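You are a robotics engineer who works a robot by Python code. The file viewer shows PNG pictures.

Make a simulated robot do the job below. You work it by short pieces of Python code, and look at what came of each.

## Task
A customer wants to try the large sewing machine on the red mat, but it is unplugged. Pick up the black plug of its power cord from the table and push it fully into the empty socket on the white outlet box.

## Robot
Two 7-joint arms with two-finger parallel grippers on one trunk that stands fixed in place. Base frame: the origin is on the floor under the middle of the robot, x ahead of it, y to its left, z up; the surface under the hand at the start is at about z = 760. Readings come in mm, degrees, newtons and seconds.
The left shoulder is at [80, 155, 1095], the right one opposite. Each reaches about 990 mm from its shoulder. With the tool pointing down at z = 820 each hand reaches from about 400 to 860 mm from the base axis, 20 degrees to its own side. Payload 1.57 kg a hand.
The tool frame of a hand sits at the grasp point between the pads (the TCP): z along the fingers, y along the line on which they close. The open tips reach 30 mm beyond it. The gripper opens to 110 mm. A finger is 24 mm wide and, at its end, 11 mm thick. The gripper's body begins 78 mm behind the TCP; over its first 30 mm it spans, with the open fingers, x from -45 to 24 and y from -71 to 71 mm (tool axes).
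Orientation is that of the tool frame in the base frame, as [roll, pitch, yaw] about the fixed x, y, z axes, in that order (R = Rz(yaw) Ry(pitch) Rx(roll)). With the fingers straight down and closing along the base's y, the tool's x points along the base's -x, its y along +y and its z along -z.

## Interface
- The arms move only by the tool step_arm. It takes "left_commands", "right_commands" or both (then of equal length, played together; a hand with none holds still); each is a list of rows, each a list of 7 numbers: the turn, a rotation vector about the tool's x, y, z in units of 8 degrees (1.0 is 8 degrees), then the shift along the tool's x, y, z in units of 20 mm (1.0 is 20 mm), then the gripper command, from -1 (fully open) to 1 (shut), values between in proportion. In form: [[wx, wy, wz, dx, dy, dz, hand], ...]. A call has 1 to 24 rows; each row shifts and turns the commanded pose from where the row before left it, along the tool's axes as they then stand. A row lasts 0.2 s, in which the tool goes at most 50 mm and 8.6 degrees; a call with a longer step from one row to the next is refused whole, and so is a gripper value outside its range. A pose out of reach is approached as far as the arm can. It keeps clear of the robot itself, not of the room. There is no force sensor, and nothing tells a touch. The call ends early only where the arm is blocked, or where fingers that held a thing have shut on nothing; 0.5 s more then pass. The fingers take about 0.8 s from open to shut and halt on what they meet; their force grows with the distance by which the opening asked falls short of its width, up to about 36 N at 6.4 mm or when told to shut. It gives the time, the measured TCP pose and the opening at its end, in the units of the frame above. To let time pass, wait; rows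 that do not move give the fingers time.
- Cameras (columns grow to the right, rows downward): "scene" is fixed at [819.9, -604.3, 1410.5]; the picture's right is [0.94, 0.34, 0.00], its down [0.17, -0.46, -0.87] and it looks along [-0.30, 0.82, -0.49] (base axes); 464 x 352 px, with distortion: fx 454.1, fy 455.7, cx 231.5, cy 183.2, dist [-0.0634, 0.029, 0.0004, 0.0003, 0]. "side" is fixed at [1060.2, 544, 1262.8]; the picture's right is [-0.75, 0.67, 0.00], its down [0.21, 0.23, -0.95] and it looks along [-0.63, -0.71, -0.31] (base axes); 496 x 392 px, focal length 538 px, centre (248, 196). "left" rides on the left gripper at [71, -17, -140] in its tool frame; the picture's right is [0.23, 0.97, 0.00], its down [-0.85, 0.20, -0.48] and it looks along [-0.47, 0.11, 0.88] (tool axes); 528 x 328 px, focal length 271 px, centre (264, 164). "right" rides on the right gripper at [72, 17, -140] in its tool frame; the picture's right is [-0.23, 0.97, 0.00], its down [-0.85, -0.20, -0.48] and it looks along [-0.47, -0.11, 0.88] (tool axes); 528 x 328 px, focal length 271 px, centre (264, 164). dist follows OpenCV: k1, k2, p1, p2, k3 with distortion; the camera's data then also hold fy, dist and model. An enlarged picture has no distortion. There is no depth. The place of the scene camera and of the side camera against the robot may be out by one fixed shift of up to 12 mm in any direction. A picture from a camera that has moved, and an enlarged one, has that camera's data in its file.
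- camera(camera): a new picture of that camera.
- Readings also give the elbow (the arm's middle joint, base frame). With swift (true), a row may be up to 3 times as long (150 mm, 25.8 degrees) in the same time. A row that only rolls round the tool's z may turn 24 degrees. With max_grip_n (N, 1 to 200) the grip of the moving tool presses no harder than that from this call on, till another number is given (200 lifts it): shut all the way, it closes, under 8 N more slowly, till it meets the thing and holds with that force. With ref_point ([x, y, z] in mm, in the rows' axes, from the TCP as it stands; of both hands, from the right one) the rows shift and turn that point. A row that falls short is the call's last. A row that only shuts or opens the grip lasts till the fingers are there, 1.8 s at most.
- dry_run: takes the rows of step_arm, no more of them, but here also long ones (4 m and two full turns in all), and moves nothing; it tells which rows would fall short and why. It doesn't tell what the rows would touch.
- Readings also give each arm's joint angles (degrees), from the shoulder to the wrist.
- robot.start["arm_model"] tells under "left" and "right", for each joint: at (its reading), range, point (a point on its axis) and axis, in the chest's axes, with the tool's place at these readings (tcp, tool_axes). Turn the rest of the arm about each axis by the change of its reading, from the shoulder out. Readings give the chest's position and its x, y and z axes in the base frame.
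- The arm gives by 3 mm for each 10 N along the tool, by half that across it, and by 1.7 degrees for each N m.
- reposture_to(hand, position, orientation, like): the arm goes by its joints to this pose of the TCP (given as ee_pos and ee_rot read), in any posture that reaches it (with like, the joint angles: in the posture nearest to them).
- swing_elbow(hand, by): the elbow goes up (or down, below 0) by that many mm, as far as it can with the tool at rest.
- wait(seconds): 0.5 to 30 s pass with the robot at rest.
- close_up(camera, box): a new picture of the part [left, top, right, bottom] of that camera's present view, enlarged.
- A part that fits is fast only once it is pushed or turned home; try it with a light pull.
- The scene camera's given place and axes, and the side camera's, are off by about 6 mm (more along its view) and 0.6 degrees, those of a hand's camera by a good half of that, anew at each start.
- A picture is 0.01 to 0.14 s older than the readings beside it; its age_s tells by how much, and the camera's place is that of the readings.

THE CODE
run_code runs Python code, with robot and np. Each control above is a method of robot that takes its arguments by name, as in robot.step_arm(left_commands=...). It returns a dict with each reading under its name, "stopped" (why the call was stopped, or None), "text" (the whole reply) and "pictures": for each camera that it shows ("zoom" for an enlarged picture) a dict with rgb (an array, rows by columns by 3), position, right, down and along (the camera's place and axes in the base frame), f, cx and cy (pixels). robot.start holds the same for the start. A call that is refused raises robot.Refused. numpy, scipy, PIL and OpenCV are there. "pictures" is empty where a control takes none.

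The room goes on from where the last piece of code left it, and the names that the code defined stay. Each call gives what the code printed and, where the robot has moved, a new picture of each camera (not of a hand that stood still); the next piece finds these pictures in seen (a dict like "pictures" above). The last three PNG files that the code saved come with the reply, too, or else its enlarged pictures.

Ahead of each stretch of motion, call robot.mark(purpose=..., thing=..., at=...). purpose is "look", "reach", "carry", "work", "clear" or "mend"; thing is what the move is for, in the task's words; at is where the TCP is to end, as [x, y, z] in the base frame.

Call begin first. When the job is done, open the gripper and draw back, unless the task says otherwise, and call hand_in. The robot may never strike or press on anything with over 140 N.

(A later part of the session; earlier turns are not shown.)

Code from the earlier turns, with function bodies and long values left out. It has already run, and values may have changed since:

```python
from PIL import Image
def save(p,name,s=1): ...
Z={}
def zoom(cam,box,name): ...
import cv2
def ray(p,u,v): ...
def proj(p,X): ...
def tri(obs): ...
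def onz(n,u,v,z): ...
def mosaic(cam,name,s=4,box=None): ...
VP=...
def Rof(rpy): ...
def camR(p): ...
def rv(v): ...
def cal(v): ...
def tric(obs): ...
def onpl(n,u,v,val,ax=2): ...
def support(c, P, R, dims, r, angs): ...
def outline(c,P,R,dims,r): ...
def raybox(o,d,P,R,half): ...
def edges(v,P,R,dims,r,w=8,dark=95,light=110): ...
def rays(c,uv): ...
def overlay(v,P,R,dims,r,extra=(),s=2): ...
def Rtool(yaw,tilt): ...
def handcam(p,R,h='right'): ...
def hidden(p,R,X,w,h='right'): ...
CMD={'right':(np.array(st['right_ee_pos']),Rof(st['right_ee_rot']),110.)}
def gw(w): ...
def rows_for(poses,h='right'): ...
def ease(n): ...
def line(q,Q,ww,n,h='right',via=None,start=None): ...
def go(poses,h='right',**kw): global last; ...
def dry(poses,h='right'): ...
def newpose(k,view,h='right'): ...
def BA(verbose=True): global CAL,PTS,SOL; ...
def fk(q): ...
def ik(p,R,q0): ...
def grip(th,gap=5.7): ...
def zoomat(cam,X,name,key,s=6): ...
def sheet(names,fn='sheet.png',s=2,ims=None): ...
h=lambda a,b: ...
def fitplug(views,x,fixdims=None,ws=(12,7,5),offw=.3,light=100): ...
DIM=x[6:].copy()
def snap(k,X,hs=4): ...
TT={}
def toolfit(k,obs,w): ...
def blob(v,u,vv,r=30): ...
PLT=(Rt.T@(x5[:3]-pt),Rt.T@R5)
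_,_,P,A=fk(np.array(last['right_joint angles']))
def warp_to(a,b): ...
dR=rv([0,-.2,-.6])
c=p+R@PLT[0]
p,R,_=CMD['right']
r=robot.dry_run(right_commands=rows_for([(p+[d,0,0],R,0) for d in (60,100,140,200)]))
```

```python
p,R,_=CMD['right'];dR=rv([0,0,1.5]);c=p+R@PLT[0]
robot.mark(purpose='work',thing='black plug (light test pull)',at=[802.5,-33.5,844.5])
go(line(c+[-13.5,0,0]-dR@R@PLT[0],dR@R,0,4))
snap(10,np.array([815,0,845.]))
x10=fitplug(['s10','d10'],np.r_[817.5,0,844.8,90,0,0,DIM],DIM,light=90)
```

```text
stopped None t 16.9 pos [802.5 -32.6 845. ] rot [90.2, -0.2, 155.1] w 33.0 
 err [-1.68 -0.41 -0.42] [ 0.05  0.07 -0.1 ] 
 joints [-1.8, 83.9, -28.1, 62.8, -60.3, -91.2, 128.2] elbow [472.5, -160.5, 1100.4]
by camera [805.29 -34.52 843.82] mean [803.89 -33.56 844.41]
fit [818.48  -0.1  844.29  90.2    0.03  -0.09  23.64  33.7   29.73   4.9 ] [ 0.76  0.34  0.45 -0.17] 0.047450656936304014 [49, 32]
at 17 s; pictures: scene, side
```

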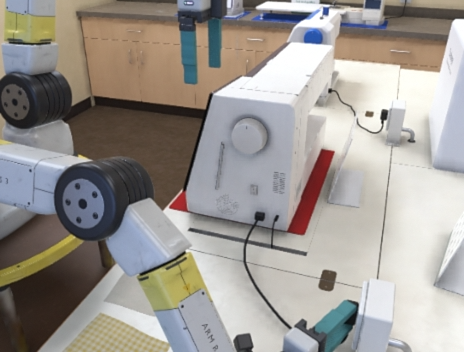

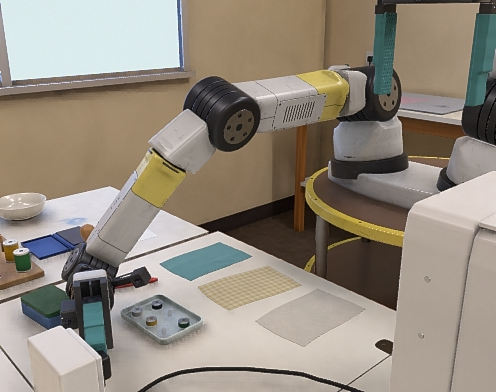

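View /workdir/runs/start0/sheet.png

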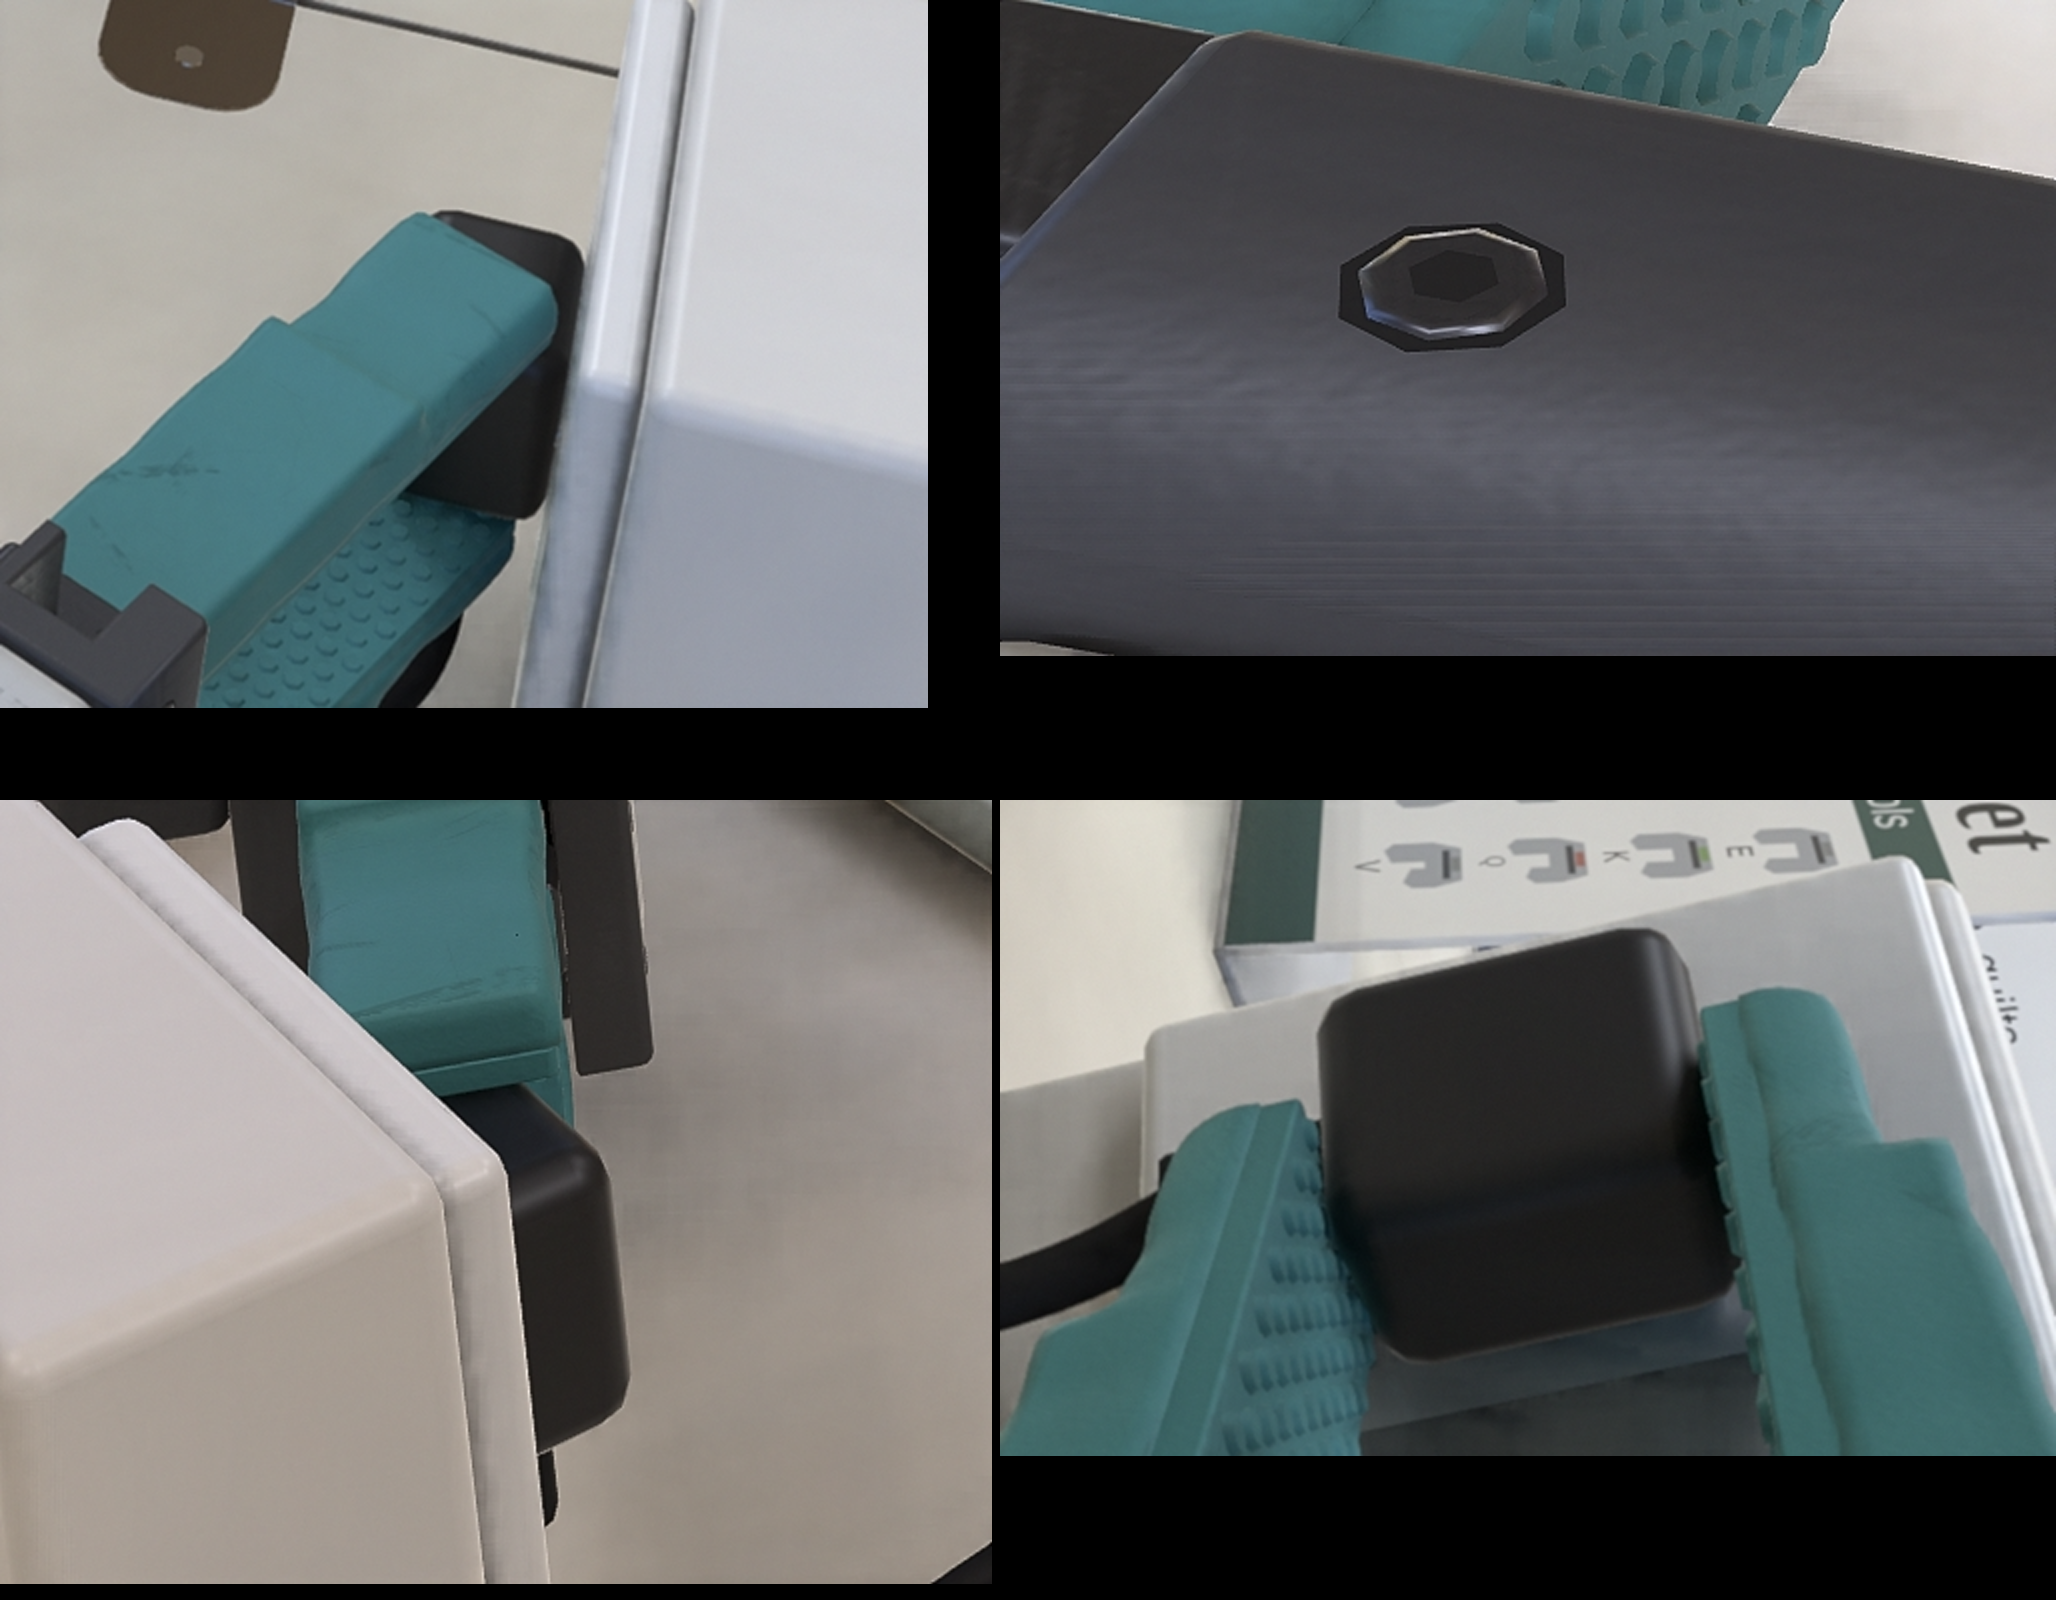

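```python
p,R,_=CMD['right'];end=p-95*R[:,2]+[-15,0,85]
robot.mark(purpose='clear',thing='black plug',at=[float(a) for a in end])
a=(p,R,46)
path=line(end,R,46,9,via=p-75*R[:,2],start=a)
ws=[46,46,52,70,90,110,110,110,110]
path=[a]+[(q,Q,w) for (q,Q,_),w in zip(path,ws)]
for q,Q,w in path: print(R.T@(q-p),w)
dry(path)
go(path)
snap(11,np.array([815,0,845.]))
x11=fitplug(['s11','d11'],np.r_[817.5,0,844.8,90,0,0,DIM],DIM,light=90)
```

```text
[0. 0. 0.] 46
[ 0.05  0.32 -9.  ] 46
[  0.35   2.17 -22.74] 46
[  1.12   6.91 -38.84] 52
[  2.51  15.46 -55.19] 70
[  4.53  27.93 -70.1 ] 90
[  7.05  43.4  -82.5 ] 110
[  9.74  59.97 -91.87] 110
[ 12.16  74.87 -98.18] 110
[  13.79   84.95 -101.62] 110
every row is in reach
stopped None t 19.7 pos [ 749.1 -119.4  932.4] rot [90.2, -0.2, 155.1] w 109.9 
 err [-0.23 -0.98  1.61] [ 0.05  0.07 -0.1 ] 
 joints [0.8, 69.5, -32.3, 81.0, -68.0, -100.8, 125.1] elbow [456.0, -196.1, 1197.5]
by camera [ 750.   -121.1   930.93] mean [ 749.55 -120.25  931.66]
fit [818.4   -0.07 844.36  90.5    0.23   0.07  23.64  33.7   29.73   4.9 ] [ 0.53  0.15  0.41 -0.04] 0.048723047173912626 [93, 47]
at 20 s; pictures: scene, right, side
```

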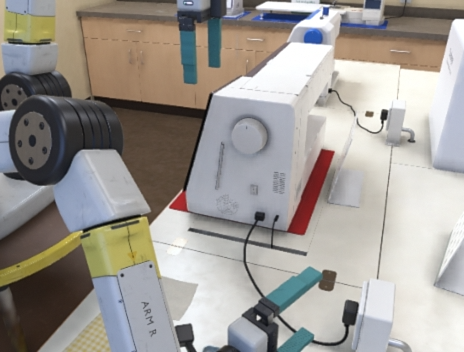

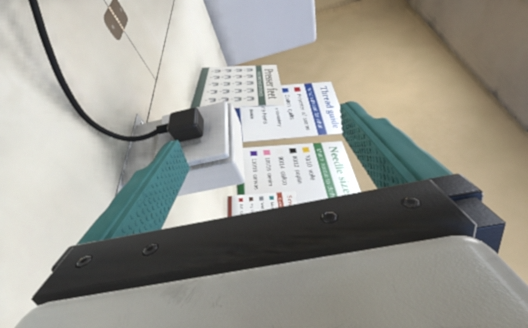

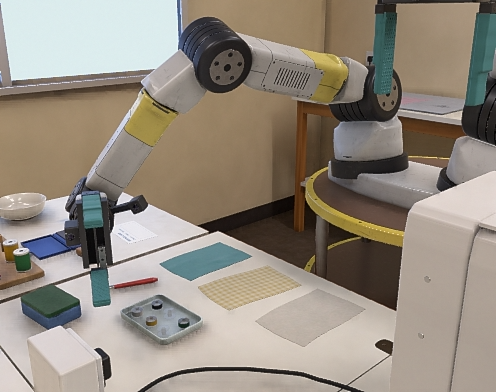

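View /workdir/runs/start0/sheet.png

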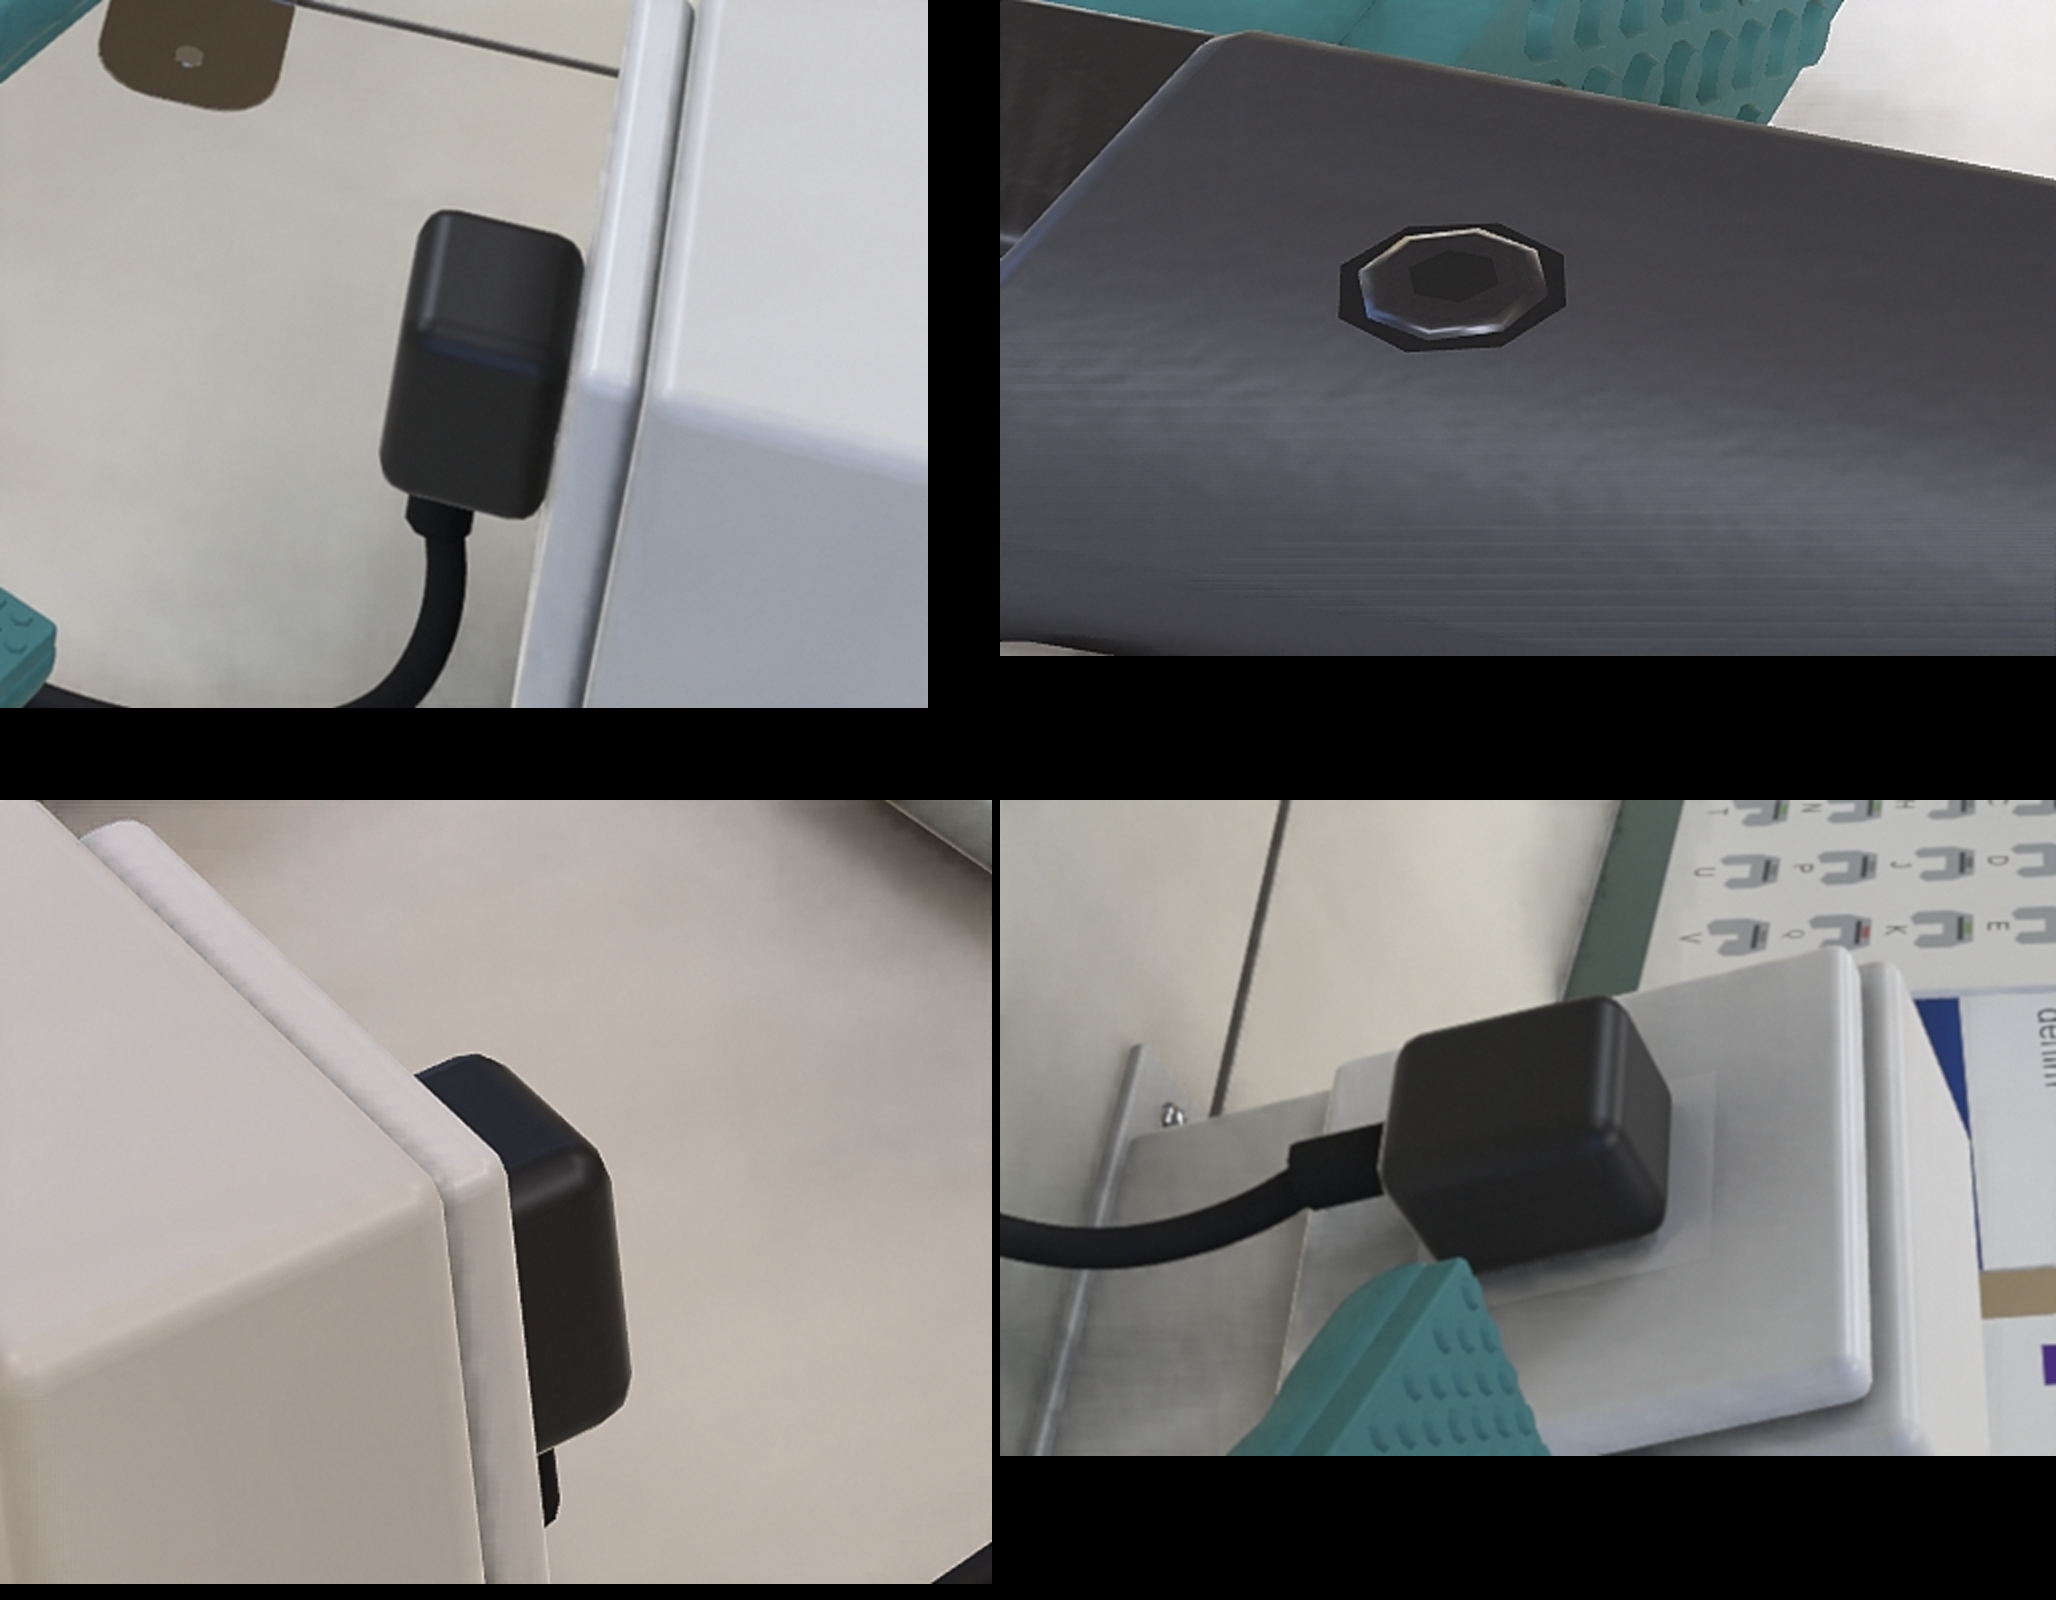

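Request:
hand_in()

```text
Handed in.
```

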